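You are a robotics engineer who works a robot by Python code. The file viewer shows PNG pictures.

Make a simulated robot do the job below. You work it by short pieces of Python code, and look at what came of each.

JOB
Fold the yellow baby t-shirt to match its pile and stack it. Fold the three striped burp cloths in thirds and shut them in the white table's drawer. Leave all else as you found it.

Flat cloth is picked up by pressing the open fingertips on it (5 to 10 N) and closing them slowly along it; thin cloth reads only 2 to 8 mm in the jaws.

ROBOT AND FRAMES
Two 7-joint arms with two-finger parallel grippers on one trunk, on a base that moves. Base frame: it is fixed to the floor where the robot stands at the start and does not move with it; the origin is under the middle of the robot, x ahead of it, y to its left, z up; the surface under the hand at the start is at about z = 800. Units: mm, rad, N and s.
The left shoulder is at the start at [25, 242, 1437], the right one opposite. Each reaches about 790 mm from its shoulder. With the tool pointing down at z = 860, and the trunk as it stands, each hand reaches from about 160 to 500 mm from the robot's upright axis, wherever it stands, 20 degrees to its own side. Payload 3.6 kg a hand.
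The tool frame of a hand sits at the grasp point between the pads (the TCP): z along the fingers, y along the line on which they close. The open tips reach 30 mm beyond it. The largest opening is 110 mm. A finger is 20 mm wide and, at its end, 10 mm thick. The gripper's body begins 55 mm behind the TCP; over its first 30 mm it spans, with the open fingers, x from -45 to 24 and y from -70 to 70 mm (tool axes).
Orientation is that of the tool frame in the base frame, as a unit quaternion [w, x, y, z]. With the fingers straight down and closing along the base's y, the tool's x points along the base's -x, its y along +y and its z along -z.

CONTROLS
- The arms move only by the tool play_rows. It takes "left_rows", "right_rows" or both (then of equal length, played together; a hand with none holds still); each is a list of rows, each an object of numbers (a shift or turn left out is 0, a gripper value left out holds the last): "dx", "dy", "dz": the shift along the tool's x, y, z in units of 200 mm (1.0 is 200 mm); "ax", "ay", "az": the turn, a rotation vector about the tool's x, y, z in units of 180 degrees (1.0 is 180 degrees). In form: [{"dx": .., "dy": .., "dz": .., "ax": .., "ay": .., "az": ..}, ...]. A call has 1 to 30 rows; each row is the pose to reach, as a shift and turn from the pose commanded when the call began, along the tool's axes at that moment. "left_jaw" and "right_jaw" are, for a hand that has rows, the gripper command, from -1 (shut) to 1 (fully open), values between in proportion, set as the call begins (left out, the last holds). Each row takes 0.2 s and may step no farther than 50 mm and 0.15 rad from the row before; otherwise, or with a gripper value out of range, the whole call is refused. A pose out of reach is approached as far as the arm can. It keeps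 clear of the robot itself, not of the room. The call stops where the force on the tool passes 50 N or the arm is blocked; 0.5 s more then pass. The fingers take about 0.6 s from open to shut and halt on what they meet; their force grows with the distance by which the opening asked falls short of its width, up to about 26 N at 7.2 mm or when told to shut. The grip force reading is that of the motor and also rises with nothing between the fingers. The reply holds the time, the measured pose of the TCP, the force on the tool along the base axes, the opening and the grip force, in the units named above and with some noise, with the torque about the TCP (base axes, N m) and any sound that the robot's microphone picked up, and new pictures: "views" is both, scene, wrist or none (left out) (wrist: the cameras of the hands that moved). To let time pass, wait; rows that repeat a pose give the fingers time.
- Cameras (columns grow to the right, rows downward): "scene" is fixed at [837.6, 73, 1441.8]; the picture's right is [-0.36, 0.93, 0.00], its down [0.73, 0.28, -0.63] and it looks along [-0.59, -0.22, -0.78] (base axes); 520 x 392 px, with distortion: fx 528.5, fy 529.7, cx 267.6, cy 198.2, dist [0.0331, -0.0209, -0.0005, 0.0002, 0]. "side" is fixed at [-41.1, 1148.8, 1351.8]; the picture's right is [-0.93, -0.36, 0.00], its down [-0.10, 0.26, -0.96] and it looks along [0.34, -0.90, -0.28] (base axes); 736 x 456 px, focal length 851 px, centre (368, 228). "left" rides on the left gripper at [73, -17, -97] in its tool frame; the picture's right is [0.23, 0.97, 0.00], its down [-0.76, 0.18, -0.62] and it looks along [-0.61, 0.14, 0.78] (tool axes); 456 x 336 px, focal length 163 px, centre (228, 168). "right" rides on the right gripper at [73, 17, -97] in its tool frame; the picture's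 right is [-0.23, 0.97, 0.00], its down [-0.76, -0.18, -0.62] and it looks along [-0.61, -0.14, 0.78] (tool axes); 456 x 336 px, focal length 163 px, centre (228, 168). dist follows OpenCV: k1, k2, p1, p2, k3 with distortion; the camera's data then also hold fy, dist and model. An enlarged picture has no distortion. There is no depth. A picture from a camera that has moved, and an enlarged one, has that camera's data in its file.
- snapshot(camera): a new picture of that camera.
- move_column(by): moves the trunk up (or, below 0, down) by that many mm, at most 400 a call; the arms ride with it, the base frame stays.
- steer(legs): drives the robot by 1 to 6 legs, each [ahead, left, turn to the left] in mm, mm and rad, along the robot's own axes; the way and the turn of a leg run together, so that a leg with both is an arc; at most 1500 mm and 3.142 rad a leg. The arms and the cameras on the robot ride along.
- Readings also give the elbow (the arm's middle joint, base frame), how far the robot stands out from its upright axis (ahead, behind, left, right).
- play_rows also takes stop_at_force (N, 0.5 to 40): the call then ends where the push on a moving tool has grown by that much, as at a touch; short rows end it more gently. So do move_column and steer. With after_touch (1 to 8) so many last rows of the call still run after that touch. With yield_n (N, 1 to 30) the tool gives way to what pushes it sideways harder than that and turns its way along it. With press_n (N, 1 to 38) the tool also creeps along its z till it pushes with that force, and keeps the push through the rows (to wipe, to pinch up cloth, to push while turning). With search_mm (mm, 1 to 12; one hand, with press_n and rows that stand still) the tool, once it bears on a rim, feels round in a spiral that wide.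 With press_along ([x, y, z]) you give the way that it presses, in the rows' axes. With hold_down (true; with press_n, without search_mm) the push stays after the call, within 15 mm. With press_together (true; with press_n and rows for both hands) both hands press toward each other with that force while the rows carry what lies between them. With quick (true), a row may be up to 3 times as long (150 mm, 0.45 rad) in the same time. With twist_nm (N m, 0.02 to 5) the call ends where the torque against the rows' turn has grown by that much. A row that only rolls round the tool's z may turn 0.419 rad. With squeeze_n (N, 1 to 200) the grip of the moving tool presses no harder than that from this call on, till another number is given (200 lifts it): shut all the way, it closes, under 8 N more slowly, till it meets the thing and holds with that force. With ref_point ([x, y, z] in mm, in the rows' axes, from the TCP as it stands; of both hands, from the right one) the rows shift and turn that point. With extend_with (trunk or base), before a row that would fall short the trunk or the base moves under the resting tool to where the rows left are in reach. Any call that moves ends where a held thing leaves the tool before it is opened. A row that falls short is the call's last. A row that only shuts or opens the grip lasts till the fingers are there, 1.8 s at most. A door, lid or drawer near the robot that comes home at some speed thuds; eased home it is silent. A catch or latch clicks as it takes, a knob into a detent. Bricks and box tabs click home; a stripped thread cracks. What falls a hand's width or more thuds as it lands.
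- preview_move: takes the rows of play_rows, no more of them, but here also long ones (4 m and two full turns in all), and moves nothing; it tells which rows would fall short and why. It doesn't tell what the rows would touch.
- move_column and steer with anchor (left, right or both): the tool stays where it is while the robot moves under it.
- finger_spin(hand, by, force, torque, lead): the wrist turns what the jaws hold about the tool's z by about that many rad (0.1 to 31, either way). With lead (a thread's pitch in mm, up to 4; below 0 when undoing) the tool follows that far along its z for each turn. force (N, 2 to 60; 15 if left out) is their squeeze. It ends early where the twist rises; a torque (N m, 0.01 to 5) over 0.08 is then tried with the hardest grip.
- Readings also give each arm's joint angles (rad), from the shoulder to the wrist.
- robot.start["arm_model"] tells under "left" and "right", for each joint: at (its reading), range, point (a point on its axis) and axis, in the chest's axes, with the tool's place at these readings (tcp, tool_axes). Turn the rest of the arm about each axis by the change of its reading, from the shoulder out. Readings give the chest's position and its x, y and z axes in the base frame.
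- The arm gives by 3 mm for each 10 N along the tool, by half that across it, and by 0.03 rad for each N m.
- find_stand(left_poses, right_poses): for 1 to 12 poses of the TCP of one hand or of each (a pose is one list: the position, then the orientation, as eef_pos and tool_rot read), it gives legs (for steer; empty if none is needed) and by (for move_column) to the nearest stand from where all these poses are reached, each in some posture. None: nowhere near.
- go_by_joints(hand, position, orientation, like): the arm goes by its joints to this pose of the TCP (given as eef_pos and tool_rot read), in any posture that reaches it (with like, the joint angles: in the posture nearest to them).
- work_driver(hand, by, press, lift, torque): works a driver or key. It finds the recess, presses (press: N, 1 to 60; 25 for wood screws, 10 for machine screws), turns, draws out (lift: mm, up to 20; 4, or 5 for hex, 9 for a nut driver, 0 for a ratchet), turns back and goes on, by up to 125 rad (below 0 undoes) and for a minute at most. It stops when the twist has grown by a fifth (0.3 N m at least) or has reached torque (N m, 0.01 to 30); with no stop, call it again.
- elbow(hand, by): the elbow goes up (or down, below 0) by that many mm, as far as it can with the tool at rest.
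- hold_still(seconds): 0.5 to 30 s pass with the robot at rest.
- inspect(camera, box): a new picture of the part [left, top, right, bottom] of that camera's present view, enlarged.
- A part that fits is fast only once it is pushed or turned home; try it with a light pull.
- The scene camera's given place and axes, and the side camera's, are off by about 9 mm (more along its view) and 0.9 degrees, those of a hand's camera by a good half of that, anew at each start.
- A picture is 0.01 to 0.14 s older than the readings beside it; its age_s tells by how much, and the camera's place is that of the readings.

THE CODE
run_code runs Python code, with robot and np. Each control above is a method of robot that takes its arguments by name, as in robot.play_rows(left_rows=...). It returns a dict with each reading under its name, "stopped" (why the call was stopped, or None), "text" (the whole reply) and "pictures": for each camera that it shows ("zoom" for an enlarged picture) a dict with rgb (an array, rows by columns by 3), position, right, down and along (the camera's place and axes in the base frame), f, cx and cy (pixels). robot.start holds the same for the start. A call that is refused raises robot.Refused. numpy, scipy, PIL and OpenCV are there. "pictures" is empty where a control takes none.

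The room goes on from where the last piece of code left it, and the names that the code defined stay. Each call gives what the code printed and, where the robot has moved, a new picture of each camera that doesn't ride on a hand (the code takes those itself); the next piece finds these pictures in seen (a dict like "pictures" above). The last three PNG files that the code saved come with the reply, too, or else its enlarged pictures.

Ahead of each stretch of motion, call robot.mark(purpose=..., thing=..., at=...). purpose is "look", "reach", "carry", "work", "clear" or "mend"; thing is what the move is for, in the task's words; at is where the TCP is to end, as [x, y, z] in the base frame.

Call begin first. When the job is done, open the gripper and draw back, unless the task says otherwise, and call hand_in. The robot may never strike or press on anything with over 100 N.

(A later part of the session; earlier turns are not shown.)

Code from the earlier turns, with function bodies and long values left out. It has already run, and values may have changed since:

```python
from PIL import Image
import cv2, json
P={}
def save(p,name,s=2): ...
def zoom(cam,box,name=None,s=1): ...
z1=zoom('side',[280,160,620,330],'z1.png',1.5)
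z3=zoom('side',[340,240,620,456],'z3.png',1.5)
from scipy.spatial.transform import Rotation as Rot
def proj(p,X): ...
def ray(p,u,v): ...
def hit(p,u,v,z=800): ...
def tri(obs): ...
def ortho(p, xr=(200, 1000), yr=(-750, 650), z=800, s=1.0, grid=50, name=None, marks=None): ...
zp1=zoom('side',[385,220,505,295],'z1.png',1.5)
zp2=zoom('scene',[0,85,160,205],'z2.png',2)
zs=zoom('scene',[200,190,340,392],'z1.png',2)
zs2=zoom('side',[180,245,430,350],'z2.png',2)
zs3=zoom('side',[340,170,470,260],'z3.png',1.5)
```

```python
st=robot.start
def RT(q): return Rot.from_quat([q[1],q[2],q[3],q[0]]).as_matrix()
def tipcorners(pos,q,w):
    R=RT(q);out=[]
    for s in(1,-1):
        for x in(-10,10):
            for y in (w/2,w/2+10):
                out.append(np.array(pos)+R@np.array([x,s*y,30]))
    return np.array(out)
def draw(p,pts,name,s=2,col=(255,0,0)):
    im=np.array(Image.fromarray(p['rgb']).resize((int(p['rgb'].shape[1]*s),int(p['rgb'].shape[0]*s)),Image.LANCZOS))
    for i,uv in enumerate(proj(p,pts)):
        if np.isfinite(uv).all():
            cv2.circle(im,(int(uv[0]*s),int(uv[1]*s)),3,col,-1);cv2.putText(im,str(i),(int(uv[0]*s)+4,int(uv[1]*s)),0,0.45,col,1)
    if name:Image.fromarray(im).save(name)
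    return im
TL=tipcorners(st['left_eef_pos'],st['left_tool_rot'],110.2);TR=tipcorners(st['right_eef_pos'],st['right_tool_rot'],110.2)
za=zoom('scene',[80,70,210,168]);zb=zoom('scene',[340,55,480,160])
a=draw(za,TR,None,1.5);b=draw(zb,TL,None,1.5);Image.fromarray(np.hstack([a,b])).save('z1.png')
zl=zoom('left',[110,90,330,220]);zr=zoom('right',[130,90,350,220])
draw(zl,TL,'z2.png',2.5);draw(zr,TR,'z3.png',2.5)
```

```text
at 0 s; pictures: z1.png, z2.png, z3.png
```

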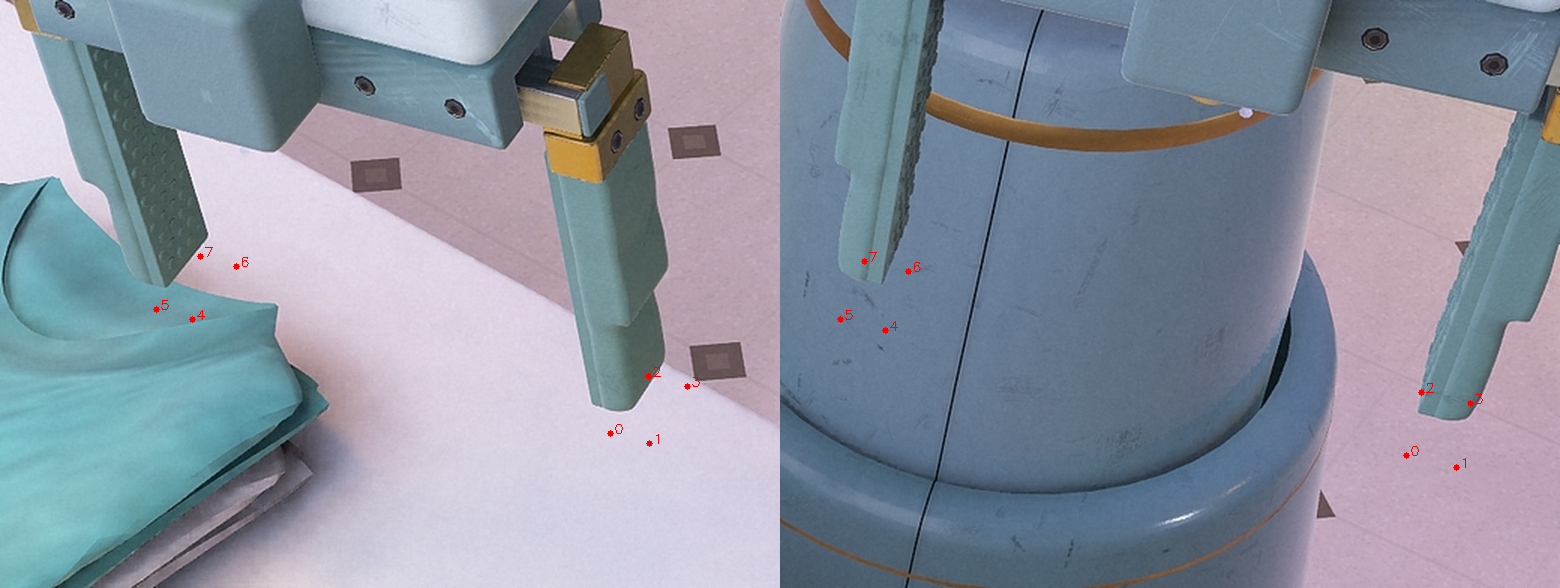

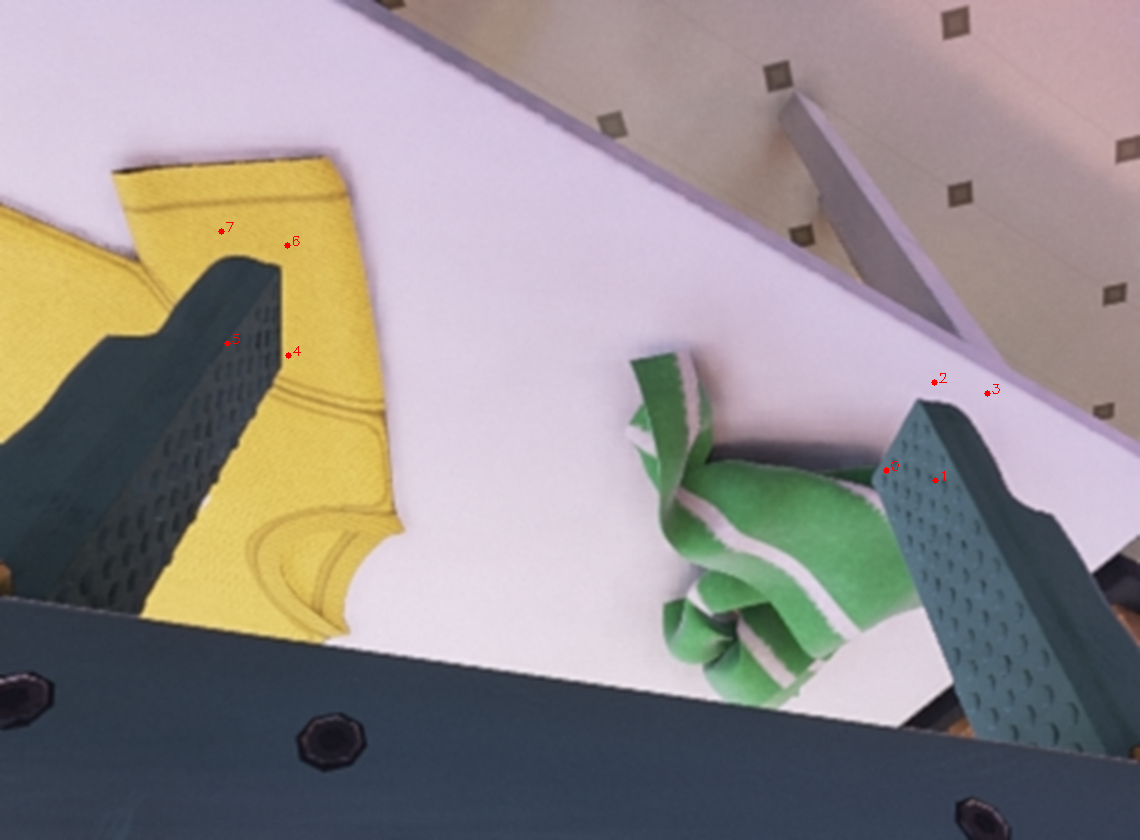

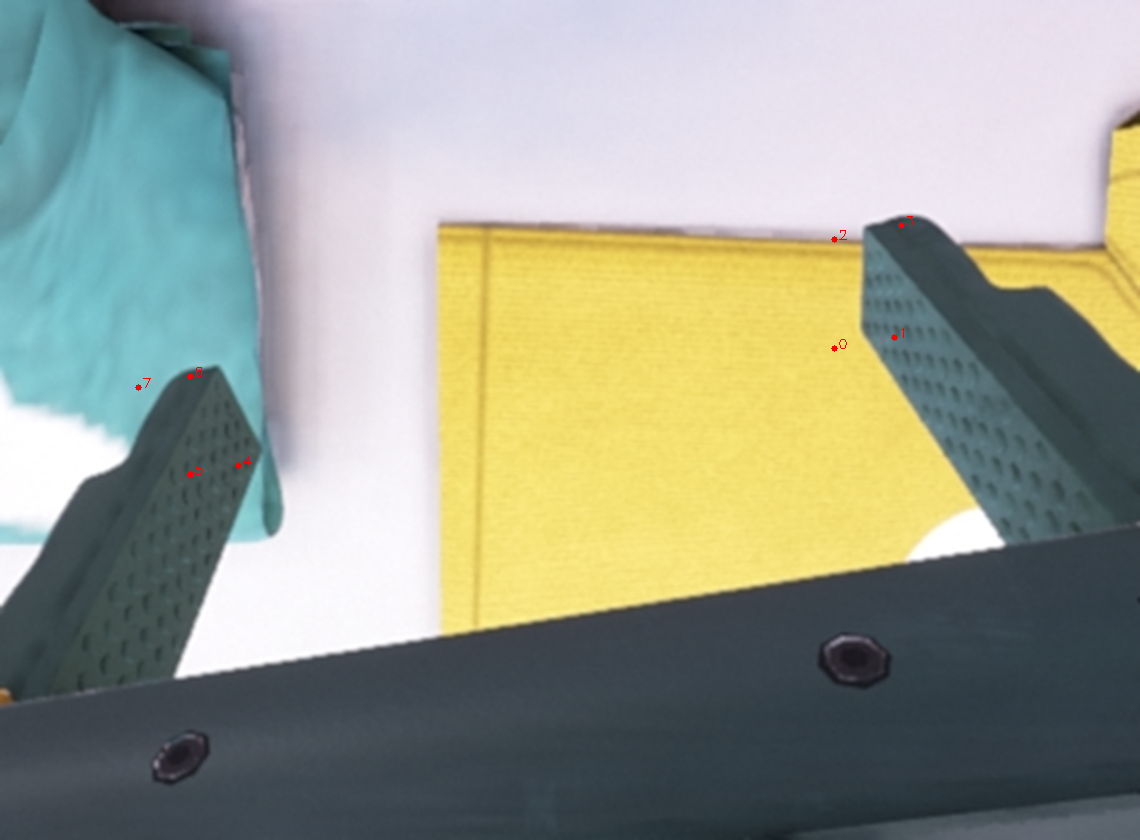

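```python
from scipy.optimize import least_squares
CAMS=['scene','side','left','right']
CORR={c:np.zeros(6) for c in CAMS}
def fix(p,c,corr=None):
    k=CORR[c] if corr is None else corr
    B=np.stack([p['right'],p['down'],p['along']],1)
    U,_,Vt=np.linalg.svd(B);B=U@Vt
    B2=B@Rot.from_rotvec(k[3:]).as_matrix()
    q=dict(p);q['position']=p['position']+B@k[:3];q['right'],q['down'],q['along']=B2.T
    return q
OBS=[]  # (name, cam, pic, u, v)
def ob(name,*l):
    for c,p,u,v,s in l: OBS.append((name,c,p,u/s,v/s))
ob('hemN',('scene',zp2,888,619,2),('side',zs2,1427,387,2),('right',zr,438,224,2.5),('left',P['left'],46,185,2.5))
ob('slTopN',('scene',zs,660,133,2),('side',zs2,1156,708,2),('left',zl,331,156,2.5),('right',P['right'],1044,162,2.5))
ob('slLowN',('scene',zs,428,117,2),('side',zs2,1174,577,2),('left',zl,112,172,2.5),('right',zr,1113,128,2.5))
ob('pitN',('scene',zs,405,207,2),('side',zs2,1052,576,2),('left',zl,136,258,2.5),('right',zr,1104,246,2.5))
ob('neckN',('scene',zs,606,636,2),('side',zs2,453,672,2),('left',zl,404,532,2.5),('right',P['right'],990,423,2.5))
ob('neckF',('side',zs2,222,594,2),('left',zl,349,633,2.5))
ob('eye',('scene',zs,290,495,2),('side',zs2,659,528,2))
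ob('hemF',('side',zs2,800,218,2),('left',P['left'],94,433,2.5))
ob('peye',('scene',zp2,311,355,2),('side',zp1,563,242,1.5),('right',P['right'],291,367,2.5))
ob('pneckL',('scene',zp2,820,232,2),('side',zp1,840,433,1.5),('right',P['right'],350,167,2.5))
ob('pneckR',('scene',zp2,578,95,2),('side',zp1,1026,317,1.5),('right',P['right'],160,165,2.5))
ob('tcorner',('scene',P['scene'],128,133,2.5),('side',z1,940,367,1.5))
KN=[] # known points: (hand key, X, cam, pic,u,v)
def kn(key,X,c,p,u,v,s): KN.append((key,np.array(X),c,p,u/s,v/s))
for i,u,v in[(4,163,289),(6,209,236),(0,591,406)]:kn('R0',TR[i],'scene',za,u,v,1.5)
for i,u,v in[(4,102,284),(0,637,413)]:kn('L0',TL[i],'scene',zb,u,v,1.5)
for i,u,v in[(6,281,265),(4,282,372),(2,920,398),(0,871,482)]:kn(None,TL[i],'left',zl,u,v,2.5)
for i,u,v in[(6,217,364),(4,262,452),(2,863,226),(0,862,330)]:kn(None,TR[i],'right',zr,u,v,2.5)
for i,u,v in[(4,456,409),(6,551,420)]:kn('L0',TL[i],'side',zs3,u,v,1.5)
for i,u,v in[(4,752,408),(6,829,416)]:kn('R0',TR[i],'side',zs3,u,v,1.5)
kn('L0',TL[:4].mean(0),'side',zs3,291,580,1.5);kn('R0',TR[:4].mean(0),'side',zs3,647,539,1.5)
ZP={n:(803,4) for n in['hemN','slTopN','slLowN','pitN','neckN','neckF','eye','hemF']};ZP['tcorner']=(800,3)
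def bundle():
    names=sorted({o[0] for o in OBS});keys=sorted({k[0] for k in KN if k[0]})
    X0=[tri([(fix(p,c),u,v) for n,c,p,u,v in OBS if n==nm])[0] for nm in names]
    x0=np.concatenate([np.concatenate([CORR[c] for c in CAMS]),np.zeros(3*len(keys)),np.ravel(X0)])
    def un(x):
        return {c:x[6*i:6*i+6] for i,c in enumerate(CAMS)},{k:x[24+3*i:27+3*i] for i,k in enumerate(keys)},{n:x[24+3*len(keys)+3*i:27+3*len(keys)+3*i] for i,n in enumerate(names)}
    def res(x):
        C,H,X=un(x);r=[]
        for c in CAMS:
            a,b=(6,0.01) if c in('scene','side') else (3.5,0.006)
            r+=list(C[c][:3]/a)+list(C[c][3:]/b)
        for k in keys:r+=list(H[k]/2)
        for n,c,p,u,v in OBS:
            q=fix(p,c,C[c]);d=np.linalg.norm(X[n]-q['position'])
            r+=list((proj(q,X[n])-[u,v])*d/q['f']/(1.0 if c in('scene','side') else 2.0))
        for k,Y,c,p,u,v in KN:
            q=fix(p,c,C[c]);Y=Y+(H[k] if k else 0);d=np.linalg.norm(Y-q['position'])
            r+=list((proj(q,Y)-[u,v])*d/q['f']/0.7)
        for n,(z,s) in ZP.items():
            if n in X:r.append((X[n][2]-z)/s)
        return np.array(r)
    s=least_squares(res,x0,x_scale='jac',loss='soft_l1')
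    C,H,X=un(s.x)
    for c in CAMS:CORR[c]=C[c].copy()
    print('rms',np.sqrt(np.mean(s.fun**2)),'max',np.abs(s.fun).max())
    for c in CAMS:print(c,C[c][:3].round(1),np.degrees(C[c][3:]).round(2))
    print({k:v.round(1) for k,v in H.items()})
    return X
np.set_printoptions(suppress=True,precision=2,linewidth=160)
X=bundle()
for n in X:print(n,X[n].round(1))
# table front edge
S=fix(P['scene'],'scene');D=fix(P['side'],'side')
e=[hit(S,u/2.5,v/2.5) for u,v in[(128,133),(480,329),(735,468),(1085,660),(1299,777)]]
print(np.array(e));pf=np.polyfit([a[1] for a in e],[a[0] for a in e],1);print(pf,np.degrees(np.arctan(pf[0])))
```

```text
rms 0.498624271606734 max 1.9999391581457884
scene [ 0.9  2.2 12. ] [-0.44  0.09  0.19]
side [ 7.4 -3.4 10.2] [-0.05 -0.25 -0.15]
left [ 1.9 -3.4 -2.4] [-0.44  0.05 -0.23]
right [-3.8  2.8 -0. ] [ 0.2  -0.29  0.01]
{'L0': array([ 1.1, -0.3,  0.8]), 'R0': array([ 0.7, -0.5, -2.6])}
eye [ 575.3 -102.8  804.3]
hemF [ 656.5 -380.5  805.7]
hemN [ 403.2 -307.1  801.7]
neckF [672.7 -17.6 801.5]
neckN [583.2   9.9 802.5]
peye [ 401.2 -458.6  835.2]
pitN [ 454.7 -111.8  803.1]
pneckL [ 315.7 -369.9  829.1]
pneckR [ 295.4 -452.1  832. ]
slLowN [ 418.  -117.2  806.2]
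slTopN [393.3 -34.5 804. ]
tcorner [ 176.4 -622.2  799. ]
[[ 177.8  -620.87  800.  ]
 [ 274.99 -274.74  800.  ]
 [ 329.48  -74.07  800.  ]
 [ 391.7   151.34  800.  ]
 [ 423.27  266.15  800.  ]]
[  0.28 349.97] 15.451191556873718
at 0 s; pictures: none, as the robot has not moved
```

```python
TH=np.radians(-15.45)
RTB=Rot.from_euler('z',TH).as_matrix()   # table -> base
def B(p): return RTB@np.array(p,float)
def T(p): return RTB.T@np.array(p,float)
def tcam(p,c):
    q=fix(p,c)
    for k in('position','right','down','along'):q[k]=RTB.T@q[k]
    return q
for n in X:print(n,T(X[n]).round(1))
tz2=tcam(zs2,'side')
for n,u,v in[('slTopF',64,385),('slLowF',315,334),('pitF',370,386),('shF',148,500),('shN',725,684)]:print(n,hit(tz2,u/2,v/2,803).round(1))
tz3=tcam(z3,'side')
ortho(tcam(P['side'],'side'),xr=(280,1100),yr=(-650,650),z=802,name='o1.png')
a=ortho(tcam(P['scene'],'scene'),xr=(330,650),yr=(-520,-200),z=832,s=2)
b=ortho(tcam(P['right'],'right'),xr=(330,650),yr=(-520,-200),z=832,s=2)
Image.fromarray(np.hstack([a,b])).save('o2.png')
ortho(tcam(P['left'],'left'),xr=(100,900),yr=(-400,900),z=802,name='o3.png')
# drawer front guesses
def hitu(p,u,v,U):
    d=ray(p,u,v);t=(U-p['position'][0])/d[0];return p['position']+t*d
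for U in(340,350,360):
    print(U,[hitu(tz3,u/1.5,v/1.5,U).round(0) for u,v in[(328,540),(328,385),(783,108),(775,235),(515,344),(648,259)]])
print([hit(tz3,u/1.5,v/1.5,800).round(0) for u,v in[(835,42),(0,530)]],hitu(tz3,835/1.5,75/1.5,337))
```

```text
eye [581.9  54.2 804.3]
hemF [ 734.2 -191.9  805.7]
hemN [ 470.4 -188.6  801.7]
neckF [653.1 162.2 801.5]
neckN [559.5 164.9 802.5]
peye [ 508.9 -335.2  835.2]
pitN [468.   13.3 803.1]
pneckL [ 402.8 -272.4  829.1]
pneckR [ 405.2 -357.1  832. ]
slLowN [434.1  -1.6 806.2]
slTopN [388.3  71.5 804. ]
tcorner [ 335.8 -552.7  799. ]
slTopF [817.8  73.1 803. ]
slLowF [788.7  -9.5 803. ]
pitF [739.   15.4 803. ]
shF [721.8 126.6 803. ]
shN [493.2 127.6 803. ]
340 [array([340.,  47., 684.]), array([340.,  49., 772.]), array([ 340., -484.,  769.]), array([ 340., -485.,  680.]), array([ 340., -140.,  726.]), array([ 340., -300.,  724.])]
350 [array([350.,  31., 675.]), array([350.,  34., 763.]), array([ 350., -507.,  761.]), array([ 350., -508.,  670.]), array([ 350., -158.,  717.]), array([ 350., -320.,  715.])]
360 [array([360.,  16., 665.]), array([360.,  19., 755.]), array([ 360., -530.,  752.]), array([ 360., -531.,  660.]), array([ 360., -176.,  708.]), array([ 360., -340.,  706.])]
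[array([ 333., -547.,  800.]), array([338., 302., 800.])] [ 337.   -559.41  772.61]
at 0 s; pictures: o1.png, o2.png, o3.png
```

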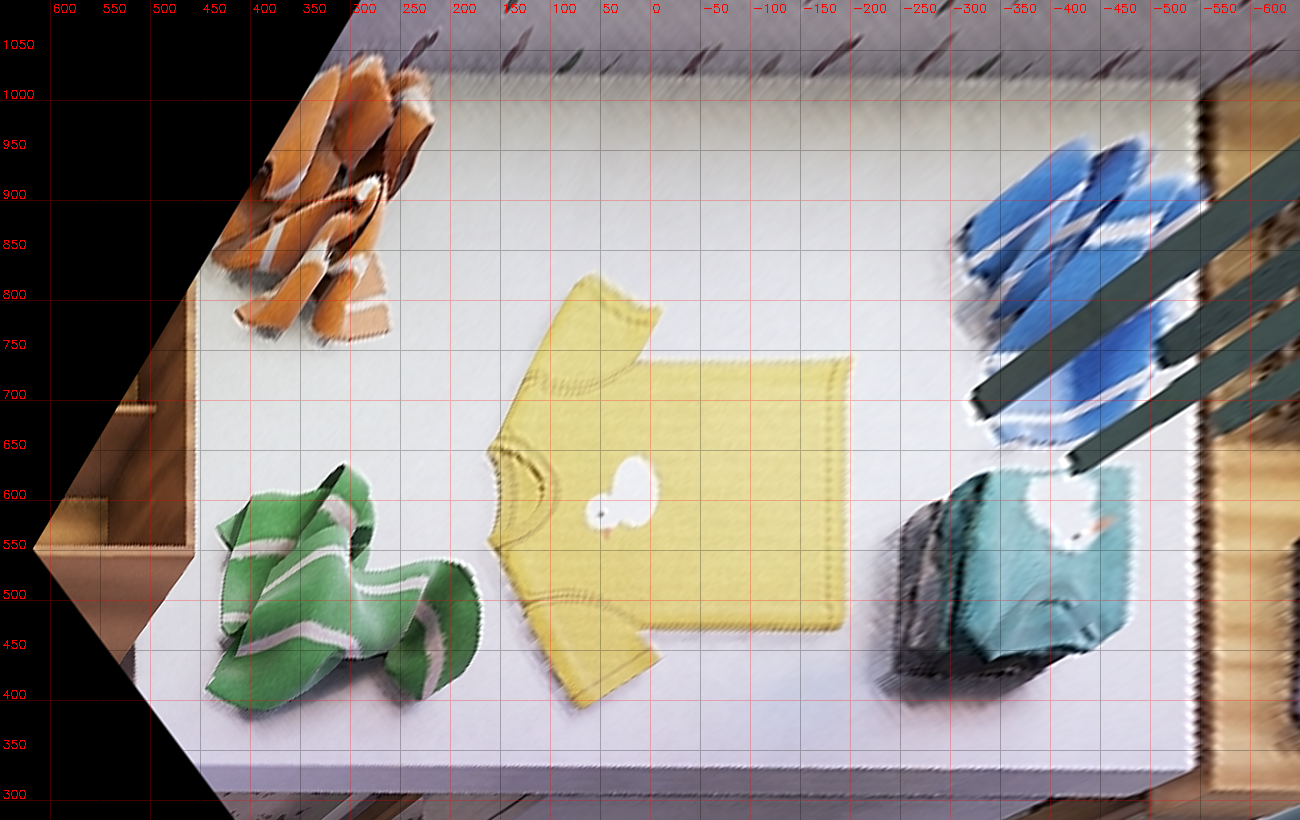

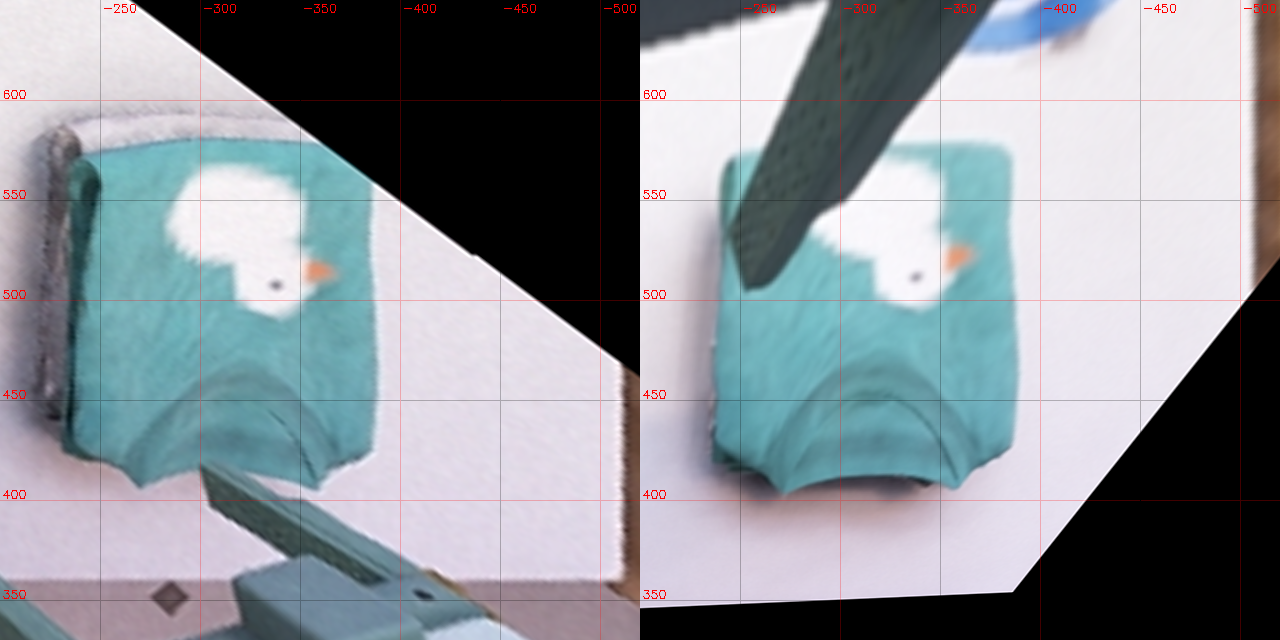

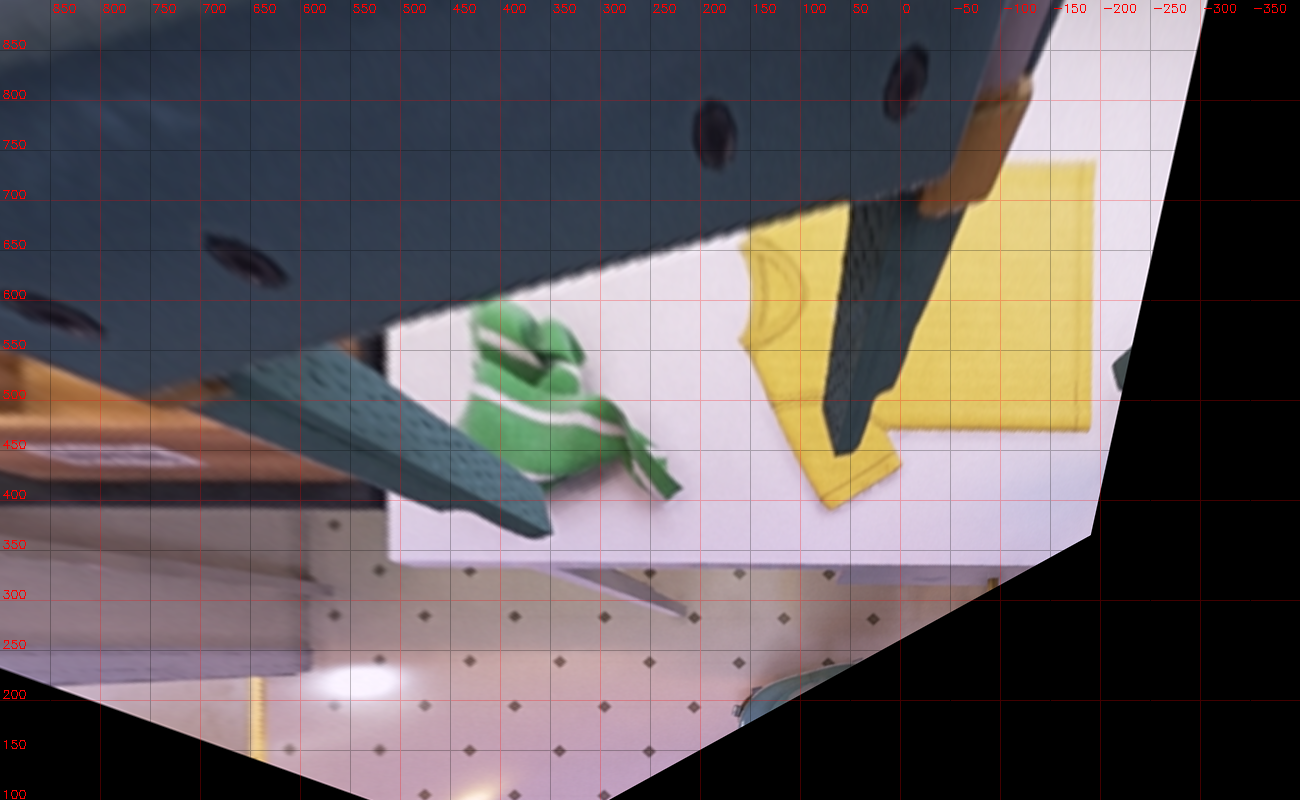

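```python
from scipy.spatial.transform import Slerp
from scipy.interpolate import PchipInterpolator, CubicSpline
ST=dict(robot.start)
def upd(r):
    for k,v in r.items():
        if k not in('pictures','text'):ST[k]=v
    return r
def pose(h): return T(ST[h+'_eef_pos']),RTB.T@RT(ST[h+'_tool_rot'])
def ori(cam,toward=0,tilt=0):
    c=np.radians(cam);x=np.array([np.cos(c),np.sin(c),0]);z=np.array([0,0,-1.]);R=np.stack([x,np.cross(z,x),z],1)
    t=np.radians(toward);ax=np.cross(z,[np.cos(t),np.sin(t),0])
    return Rot.from_rotvec(ax*np.radians(tilt)).as_matrix()@R
def tip(p,R): return (np.array(p,float)-30*R[:,2],R)   # pose whose finger tips are at p
def quatB(R):
    q=Rot.from_matrix(RTB@R).as_quat();return [q[3],q[0],q[1],q[2]]
def jaw(w): return float(np.clip(w/55.-1,-1,1))
def show():
    for h in('left','right'):
        p,R=pose(h)
        print(h,'tcp',p.round(1),'tip',(p+30*R[:,2]).round(1),'z',R[:,2].round(2),'x',R[:,0].round(2),'w',ST[h+'_width'],'gf',ST[h+'_finger_force'],'F',T(ST[h+'_wrist_force']).round(1),'q',np.round(ST[h+'_joint angles'],2),'el',T(ST[h+'_elbow']).round(0))
    b=ST['robot x, y, heading'];print('t',ST['time_s'],'base',T([b[0],b[1],0]).round(0),round(np.degrees(b[2]-TH),1),'chest z',ST['chest position'][2],'stopped',ST['stopped'])
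def ang(A,C): return Rot.from_matrix(A.T@C).magnitude()
def traj(keys,step=40,rstep=0.13,ease=True):
    # keys: {hand:[(p,R),...]} equal counts; returns {hand:[(p,R)...]} rows, smooth through the keys
    K={h:[pose(h)]+[(np.array(p,float),R) for p,R in k] for h,k in keys.items()}
    n=len(next(iter(K.values())));t=[0]
    steps=step if np.ndim(step) else [step]*(n-1)
    for i in range(1,n):
        t.append(t[-1]+max(0.3,max(max(np.linalg.norm(k[i][0]-k[i-1][0])/steps[i-1],ang(k[i][1],k[i-1][1])/rstep) for k in K.values())))
    t=np.array(t);f={}
    for h,k in K.items():
        f[h]=(PchipInterpolator(t,np.array([a[0] for a in k])) if n>2 else (lambda s,k=k:k[0][0]+(k[1][0]-k[0][0])*s/t[-1]),Slerp(t,Rot.from_matrix([a[1] for a in k])))
    N=int(np.ceil(t[-1]))+(1 if ease else 0)
    while True:
        w=np.ones(N)
        if ease and N>2:w[0]=0.55;w[-1]=0.45
        s=np.minimum(np.cumsum(w)/w.sum()*t[-1],t[-1])
        out={h:[(np.array(f[h][0](x)),f[h][1](x).as_matrix()) for x in s] for h in K}
        ok=all(np.linalg.norm(a[0]-b[0])<48 and ang(a[1],b[1])<0.145 for h in K for a,b in zip([K[h][0]]+out[h][:-1],out[h]))
        if ok:return out
        N+=1
def torows(h,ps):
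    p0,R0=pose(h);rows=[]
    for p,R in ps:
        d=R0.T@(p-p0)/200;a=Rot.from_matrix(R0.T@R).as_rotvec()/np.pi
        rows.append(dict(dx=d[0],dy=d[1],dz=d[2],ax=a[0],ay=a[1],az=a[2]))
    return [{k:float(v) for k,v in r.items()} for r in rows]
def keysof(L,R):
    k={}
    if L is not None:k['left']=L
    if R is not None:k['right']=R
    return k
def prev(L=None,R=None):
    k=keysof(L,R)
    r=robot.preview_move(**{h+'_rows':torows(h,[(np.array(p,float),Q) for p,Q in v]) for h,v in k.items()})
    print(r['text']);return r
def go(L=None,R=None,wl=None,wr=None,step=40,rstep=0.13,ease=True,quiet=False,**kw):
    tr=traj(keysof(L,R),step,rstep,ease);N=len(next(iter(tr.values())))
    nc=int(np.ceil(N/30));cut=np.linspace(0,N,nc+1).round().astype(int)
    for a,b in zip(cut[:-1],cut[1:]):
        args={h+'_rows':torows(h,v[a:b]) for h,v in tr.items()}
        if wl is not None and L is not None:args['left_jaw']=jaw(wl)
        if wr is not None and R is not None:args['right_jaw']=jaw(wr)
        r=upd(robot.play_rows(**args,**kw))
        if r['stopped']:print('STOPPED',r['stopped']);break
    extra=[l for l in r['text'].split('\n') if not l.startswith(('left_','right_','time_s','trunk','robot x','stands','chest'))]
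    if extra:print(extra)
    for h,v in tr.items():
        e=np.linalg.norm(pose(h)[0]-v[-1][0]);ea=ang(pose(h)[1],v[-1][1])
        if e>5 or ea>0.05:print('!!',h,'off by',round(e,1),round(ea,3))
    if not quiet:show()
    return r
def still(hands,n=2,wl=None,wr=None,**kw):
    args={h+'_rows':[{'dz':0.0}]*n for h in hands}
    if wl is not None:args['left_jaw']=jaw(wl)
    if wr is not None:args['right_jaw']=jaw(wr)
    r=upd(robot.play_rows(**args,**kw))
    extra=[l for l in r['text'].split('\n') if not l.startswith(('left_','right_','time_s','trunk','robot x','stands','chest'))]
    if extra:print(extra)
    return r
def mark(purpose,thing,p): robot.mark(purpose=purpose,thing=thing,at=[float(x) for x in B(p)])
def snap(c): return tcam(robot.snapshot(camera=c)['pictures'][c],c)
def zm(c,box,name=None,s=1.5):
    p=tcam(robot.inspect(camera=c,box=[int(b) for b in box])['pictures']['zoom'],c)
    if name:save(p,name,s)
    return p
mark('reach','yellow baby t-shirt',[678,120,830])
r=upd(robot.steer(legs=[[143,-41,float(TH)]]));print(r['text']);show()
r=upd(robot.move_column(by=-170,anchor='both'));print(r['text']);show()
```

```text
time_s: 3.0
left_eef_pos: [483.1, -92.6, 1040.9]
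left_tool_rot: [0.0, 0.136, 0.991, 0.005]
left_wrist_force: [-0.1, 0.3, 0.0]
left_ft_torque: [-0.04, -0.02, 0.0]
left_width: 110.2
left_finger_force: 0.1
left_joint angles: [0.798, 0.377, -1.316, 1.792, 1.529, -2.033, 1.97]
left_elbow: [459.0, 193.1, 1228.8]
right_eef_pos: [433.4, -429.3, 950.6]
right_tool_rot: [0.003, 0.132, 0.991, 0.002]
right_wrist_force: [-0.3, 0.0, 0.2]
right_ft_torque: [0.0, -0.04, 0.0]
right_width: 110.2
right_finger_force: 0.1
right_joint angles: [0.157, -0.044, 0.162, 1.567, 2.368, 2.094, 2.258]
right_elbow: [168.9, -310.1, 1132.0]
trunk travel left (down, up): [-550.0, 213.0]
robot x, y, heading: [136.6, -59.8, -0.271]
stands out: [440.0, 300.0, 400.0, 350.0]
chest position: [141.8, -60.5, 1436.8]
chest axes: [[0.9632, -0.2685, -0.0145], [0.2685, 0.9633, -0.0003], [0.0141, -0.0036, 0.9999]]
left tcp [ 490.3   39.4 1040.9] tip [ 490.3   39.7 1010.9] z [-0.    0.01 -1.  ] x [-1.  0.  0.] w 110.2 gf 0.1 F [-0.2  0.3  0. ] q [ 0.8   0.38 -1.32  1.79  1.53 -2.03  1.97] el [ 391.  308. 1229.]
right tcp [ 532.1 -298.3  950.6] tip [ 532.3 -298.2  920.6] z [ 0.01  0.   -1.  ] x [-1.   -0.   -0.01] w 110.2 gf 0.1 F [-0.3 -0.1  0.2] q [ 0.16 -0.04  0.16  1.57  2.37  2.09  2.26] el [ 245. -254. 1132.]
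t 3.0 base [148. -21.   0.] -0.1 chest z 1436.8 stopped None
time_s: 6.1
left_eef_pos: [483.6, -92.6, 1041.2]
left_tool_rot: [0.001, 0.136, 0.991, 0.004]
left_wrist_force: [-0.1, 0.1, 0.1]
left_ft_torque: [-0.01, -0.02, 0.0]
left_width: 110.2
left_finger_force: 0.1
left_joint angles: [1.316, 0.421, -1.351, 2.114, 2.155, -2.262, 2.45]
left_elbow: [549.1, 181.9, 1175.0]
right_eef_pos: [433.8, -429.6, 950.6]
right_tool_rot: [0.0, 0.131, 0.991, 0.003]
right_wrist_force: [0.0, 0.1, 0.1]
right_ft_torque: [-0.01, 0.0, 0.0]
right_width: 110.2
right_finger_force: 0.2
right_joint angles: [0.384, 0.588, -0.314, 2.058, 2.578, 2.878, 2.409]
right_elbow: [176.9, -492.9, 1022.9]
trunk travel left (down, up): [-380.0, 383.0]
robot x, y, heading: [136.6, -59.9, -0.271]
stands out: [440.0, 300.0, 410.0, 480.0]
chest position: [166.4, -67.9, 1268.8]
chest axes: [[0.9599, -0.2676, -0.0842], [0.2685, 0.9633, 0.0], [0.0811, -0.0226, 0.9965]]
left tcp [ 490.8   39.6 1041.2] tip [ 490.8   39.8 1011.2] z [ 0.    0.01 -1.  ] x [-1.  0. -0.] w 110.2 gf 0.1 F [-0.1  0.1  0.1] q [ 1.32  0.42 -1.35  2.11  2.15 -2.26  2.45] el [ 481.  322. 1175.]
right tcp [ 532.6 -298.5  950.6] tip [ 532.5 -298.3  920.6] z [-0.    0.01 -1.  ] x [-1.   -0.01  0.  ] w 110.2 gf 0.2 F [-0.   0.1  0.1] q [ 0.38  0.59 -0.31  2.06  2.58  2.88  2.41] el [ 302. -428. 1023.]
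t 6.1 base [148. -21.   0.] -0.1 chest z 1268.8 stopped None
at 6 s; pictures: scene, side
```

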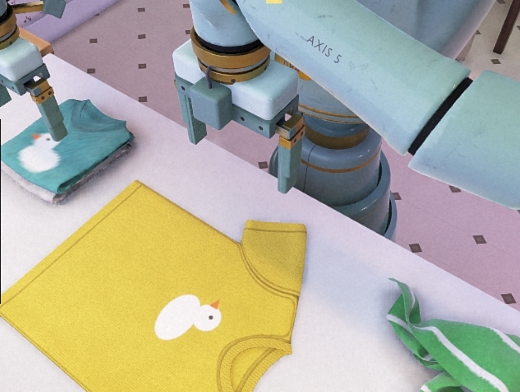

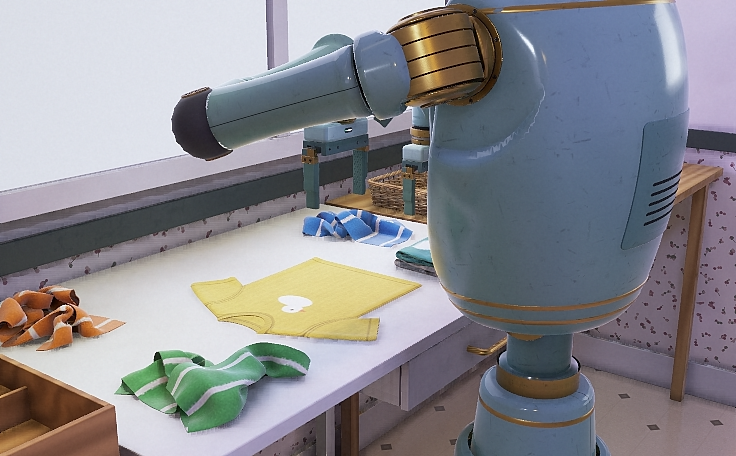

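```python
show()
AM=robot.start['arm_model']
def fk(h,q,all=False):
    m=AM[h];Rm=np.eye(3);t=np.zeros(3);pts=[]
    for i in range(7):
        a=np.array(m['axis'][i],float);a/=np.linalg.norm(a);p=np.array(m['point'][i],float)
        pts.append(Rm@p+t)
        Ri=Rot.from_rotvec(a*(q[i]-m['at'][i])).as_matrix()
        t=Rm@(p-Ri@p)+t;Rm=Rm@Ri
    p=Rm@np.array(m['tcp'])+t;R=Rm@np.array(m['tool_axes']).T
    C=RTB.T@np.array(ST['chest axes']).T;c=T(ST['chest position'])
    if all:return C@p+c,C@R,np.array([C@x+c for x in pts])
    return C@p+c,C@R
for h in('left','right'):print(fk(h,ST[h+'_joint angles'])[0])
oL=ori(90);oR=ori(-90)
tL=ori(90,0,30);tR=ori(-90,0,30)
vL,vR=120,-172
L=[((678,vL,870),oL),((678,vL,832),oL),((690,vL,950),ori(90,0,15)),((740,vL,1130),tL),((700,vL,1060),tL),tip((480,vL,815),tL)]
R=[((678,vR,870),oR),((678,vR,832),oR),((690,vR,950),ori(-90,0,15)),((740,vR,1130),tR),((700,vR,1060),tR),tip((480,vR,815),tR)]
prev(L,R);
```

```text
left tcp [ 490.8   39.6 1041.2] tip [ 490.8   39.8 1011.2] z [ 0.    0.01 -1.  ] x [-1.  0. -0.] w 110.2 gf 0.1 F [-0.1  0.1  0.1] q [ 1.32  0.42 -1.35  2.11  2.15 -2.26  2.45] el [ 481.  322. 1175.]
right tcp [ 532.6 -298.5  950.6] tip [ 532.5 -298.3  920.6] z [-0.    0.01 -1.  ] x [-1.   -0.01  0.  ] w 110.2 gf 0.2 F [-0.   0.1  0.1] q [ 0.38  0.59 -0.31  2.06  2.58  2.88  2.41] el [ 302. -428. 1023.]
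t 6.1 base [148. -21.   0.] -0.1 chest z 1268.8 stopped None
[ 490.96   39.37 1041.62]
[ 532.47 -298.93  951.  ]
every row is in reach
at 6 s; pictures: scene, side
```

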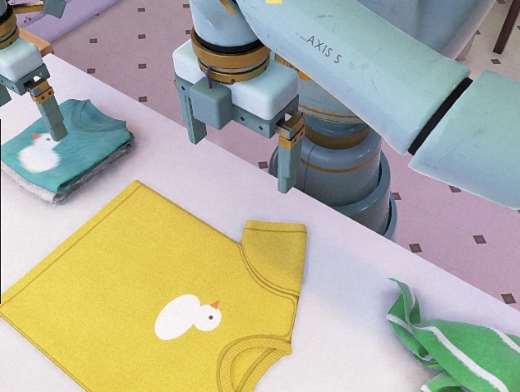

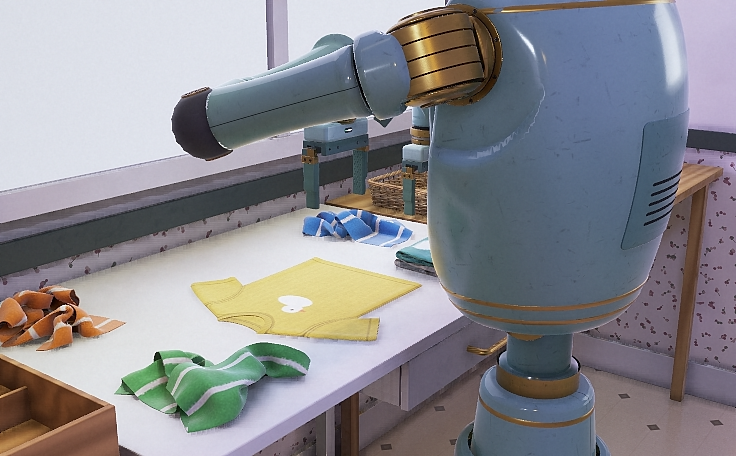

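```python
mark('reach','yellow baby t-shirt',[678,vL,845])
go(L=[((660,vL-8,910),ori(100)),((678,vL,848),oL)],R=[((660,vR-15,890),ori(-100)),((678,vR,848),oR)],wl=46,wr=46)
pl=snap('left');pr=snap('right')
Image.fromarray(np.hstack([pl['rgb'],pr['rgb']])).resize((1824,672),Image.LANCZOS).save('a.png')
zm('side',[180,200,430,355],'b.png');
```

```text
["left joints allow a turn about the tool's z of: [2.618, -3.84]", "right joints allow a turn about the tool's z of: [1.92, -4.189]"]
left tcp [677.2 119.5 847.3] tip [677.1 119.5 817.3] z [-0. -0. -1.] x [-0.  1. -0.] w 46.4 gf 0.1 F [0.2 0.1 0.1] q [ 0.84  0.21 -0.81  1.12  1.28 -1.95 -0.35] el [ 427.  264. 1055.]
right tcp [ 678.5 -173.   848.5] tip [ 678.6 -173.1  818.5] z [ 0. -0. -1.] x [-0. -1.  0.] w 46.1 gf 0.0 F [-0.2  0.   0.2] q [ 0.68 -0.06 -0.23  1.13  2.48  2.13  1.07] el [ 395. -237. 1023.]
t 10.0 base [148. -21.   0.] -0.1 chest z 1267.0 stopped None
at 10 s; pictures: scene, side, a.png, b.png
```

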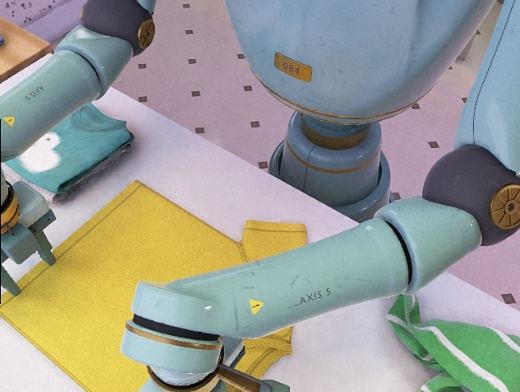

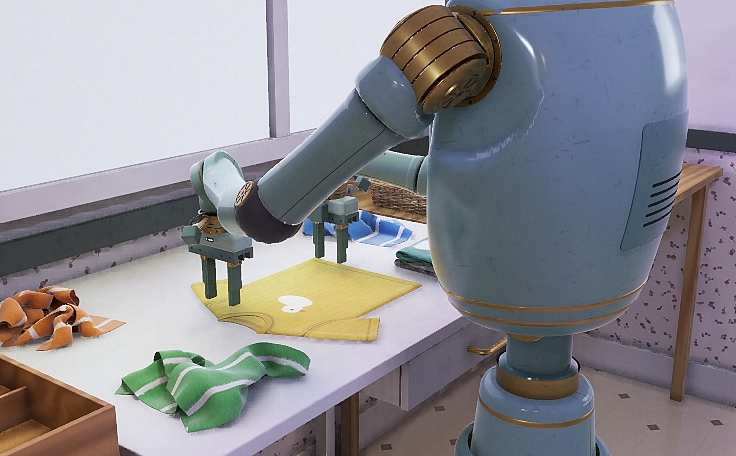

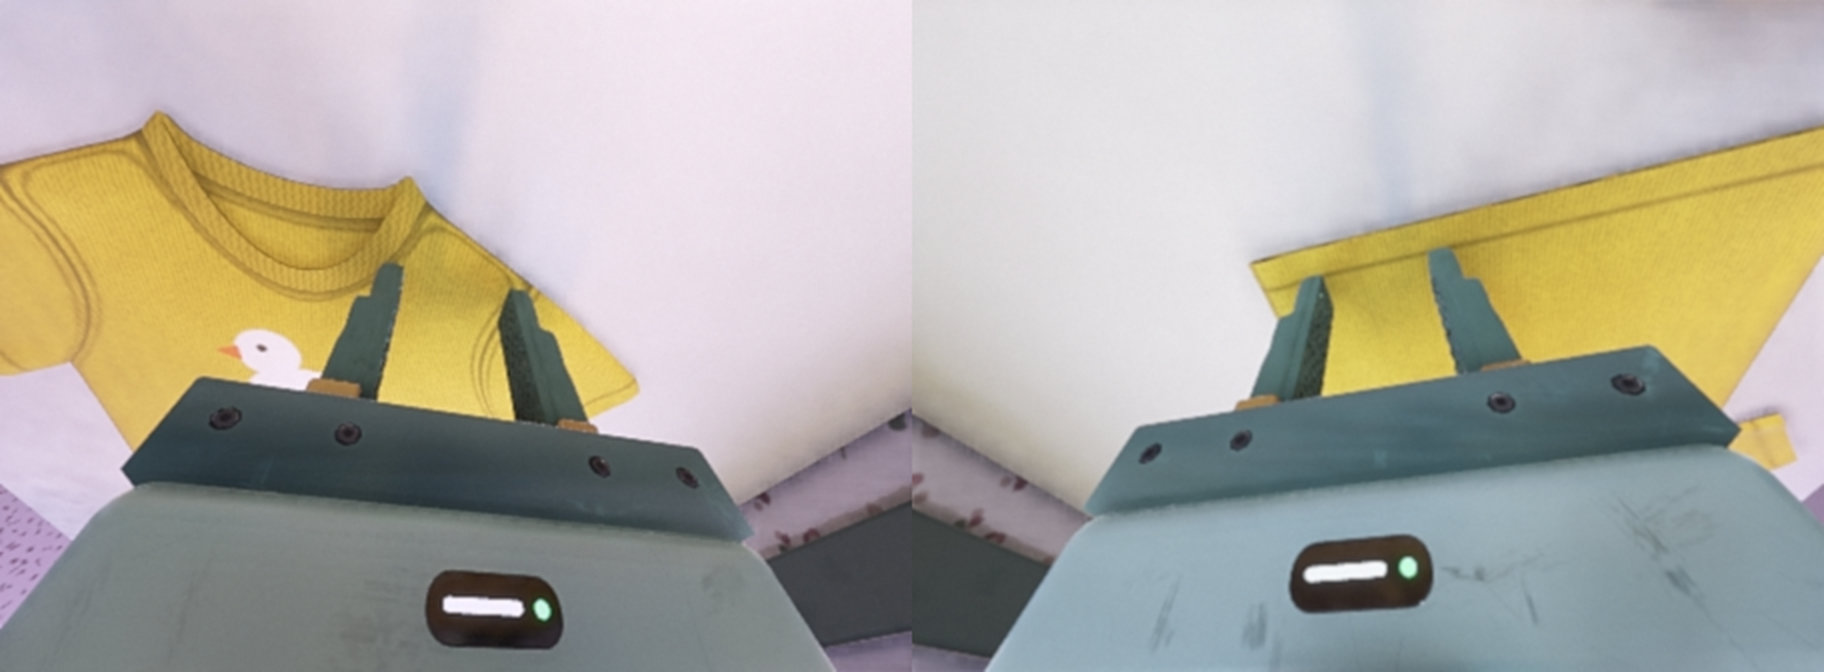

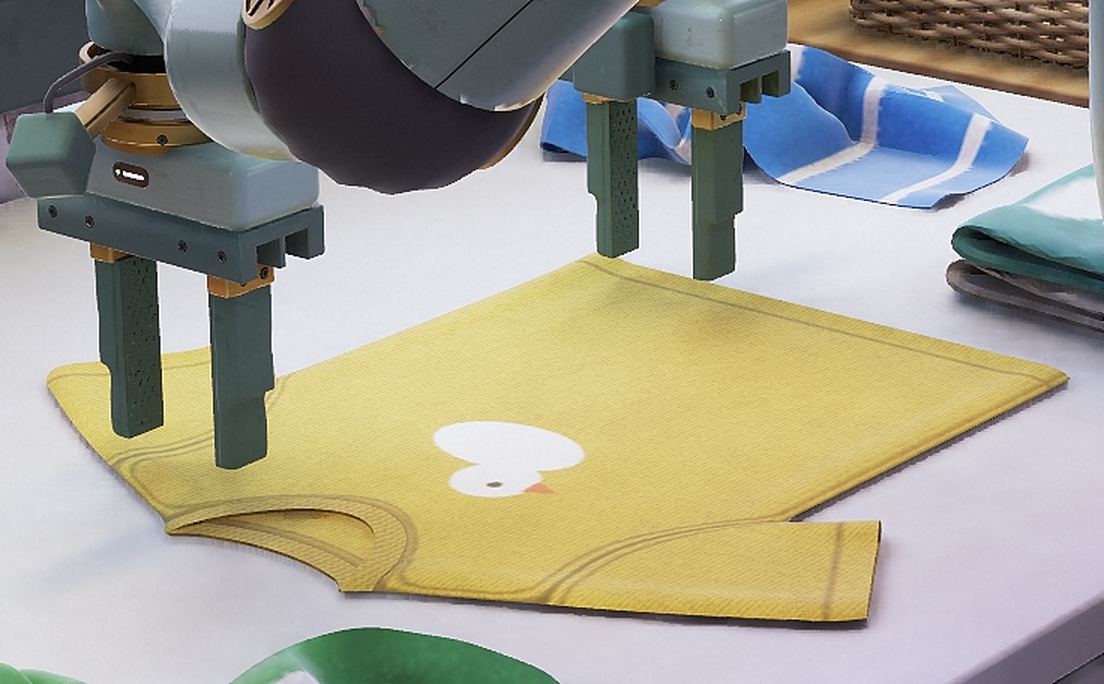

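```python
def tipsT(h,w=None):
    p,R=pose(h);w=ST[h+'_width'] if w is None else w
    return [p+R@np.array([x,s*y,30]) for s in(1,-1) for x in(-10,10) for y in(w/2,w/2+10)]
a=ortho(pl,xr=(500,820),yr=(-40,240),z=804,s=2.5,marks=tipsT('left'))
b=ortho(pr,xr=(500,820),yr=(-300,-20),z=804,s=2.5,marks=tipsT('right'))
Image.fromarray(np.hstack([a,b])).save('a.png')
```

```text
at 10 s; pictures: a.png
```

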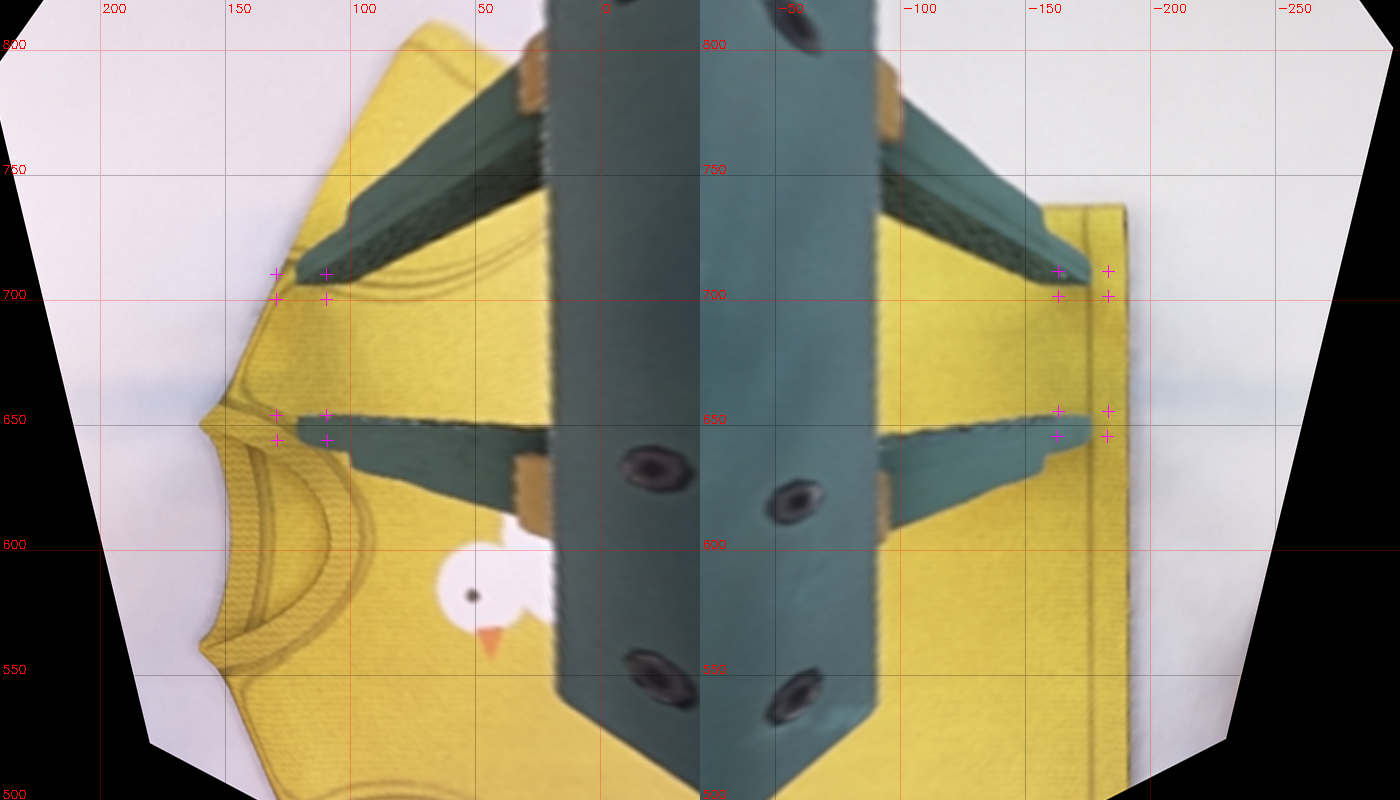

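```python
mark('work','yellow baby t-shirt',[679,118,830])
go(L=[((680,118,836),oL)],R=[((679,-173,836),oR)],quiet=True)
still(['left','right'],n=5,press_n=7);show()
still(['left','right'],n=8,wl=0,wr=0,press_n=7,squeeze_n=7);show()
def wr2(name='a.png'):
    global pl,pr
    pl=snap('left');pr=snap('right')
    Image.fromarray(np.hstack([pl['rgb'],pr['rgb']])).resize((1824,672),Image.LANCZOS).save(name)
wr2();zm('side',[180,200,430,355],'b.png');
```

```text
["left joints allow a turn about the tool's z of: [2.618, -3.84]", "right joints allow a turn about the tool's z of: [1.92, -4.189]"]
["left joints allow a turn about the tool's z of: [2.618, -3.84]", "right joints allow a turn about the tool's z of: [1.92, -4.189]"]
left tcp [679.9 118.4 830.6] tip [679.9 118.6 800.6] z [-0.    0.01 -1.  ] x [0.   1.   0.01] w 45.7 gf 0.0 F [-0.1  0.4  8.5] q [ 0.85  0.18 -0.82  1.04  1.23 -1.86 -0.42] el [ 428.  255. 1055.]
right tcp [ 679.1 -172.7  834. ] tip [ 679.2 -172.9  804. ] z [ 0. -0. -1.] x [-0. -1.  0.] w 45.7 gf 0.2 F [-0.4 -0.2  6.9] q [ 0.68 -0.08 -0.19  1.07  2.49  2.05  1.09] el [ 395. -231. 1024.]
t 12.0 base [148. -21.   0.] -0.1 chest z 1267.1 stopped None
["left joints allow a turn about the tool's z of: [2.618, -3.84]", "right joints allow a turn about the tool's z of: [1.92, -4.189]"]
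left tcp [680.  118.3 830.5] tip [679.9 118.4 800.5] z [-0.  0. -1.] x [0. 1. 0.] w 5.0 gf 7.9 F [-2.2  0.2  8.5] q [ 0.85  0.18 -0.82  1.04  1.23 -1.86 -0.42] el [ 428.  255. 1055.]
right tcp [ 678.5 -172.4  834.1] tip [ 678.7 -172.5  804.1] z [ 0. -0. -1.] x [-0. -1.  0.] w 4.7 gf 7.4 F [0.7 0.6 6. ] q [ 0.68 -0.09 -0.19  1.08  2.48  2.05  1.09] el [ 395. -231. 1024.]
t 16.9 base [148. -21.   0.] -0.1 chest z 1267.0 stopped None
at 17 s; pictures: scene, side, a.png, b.png
```

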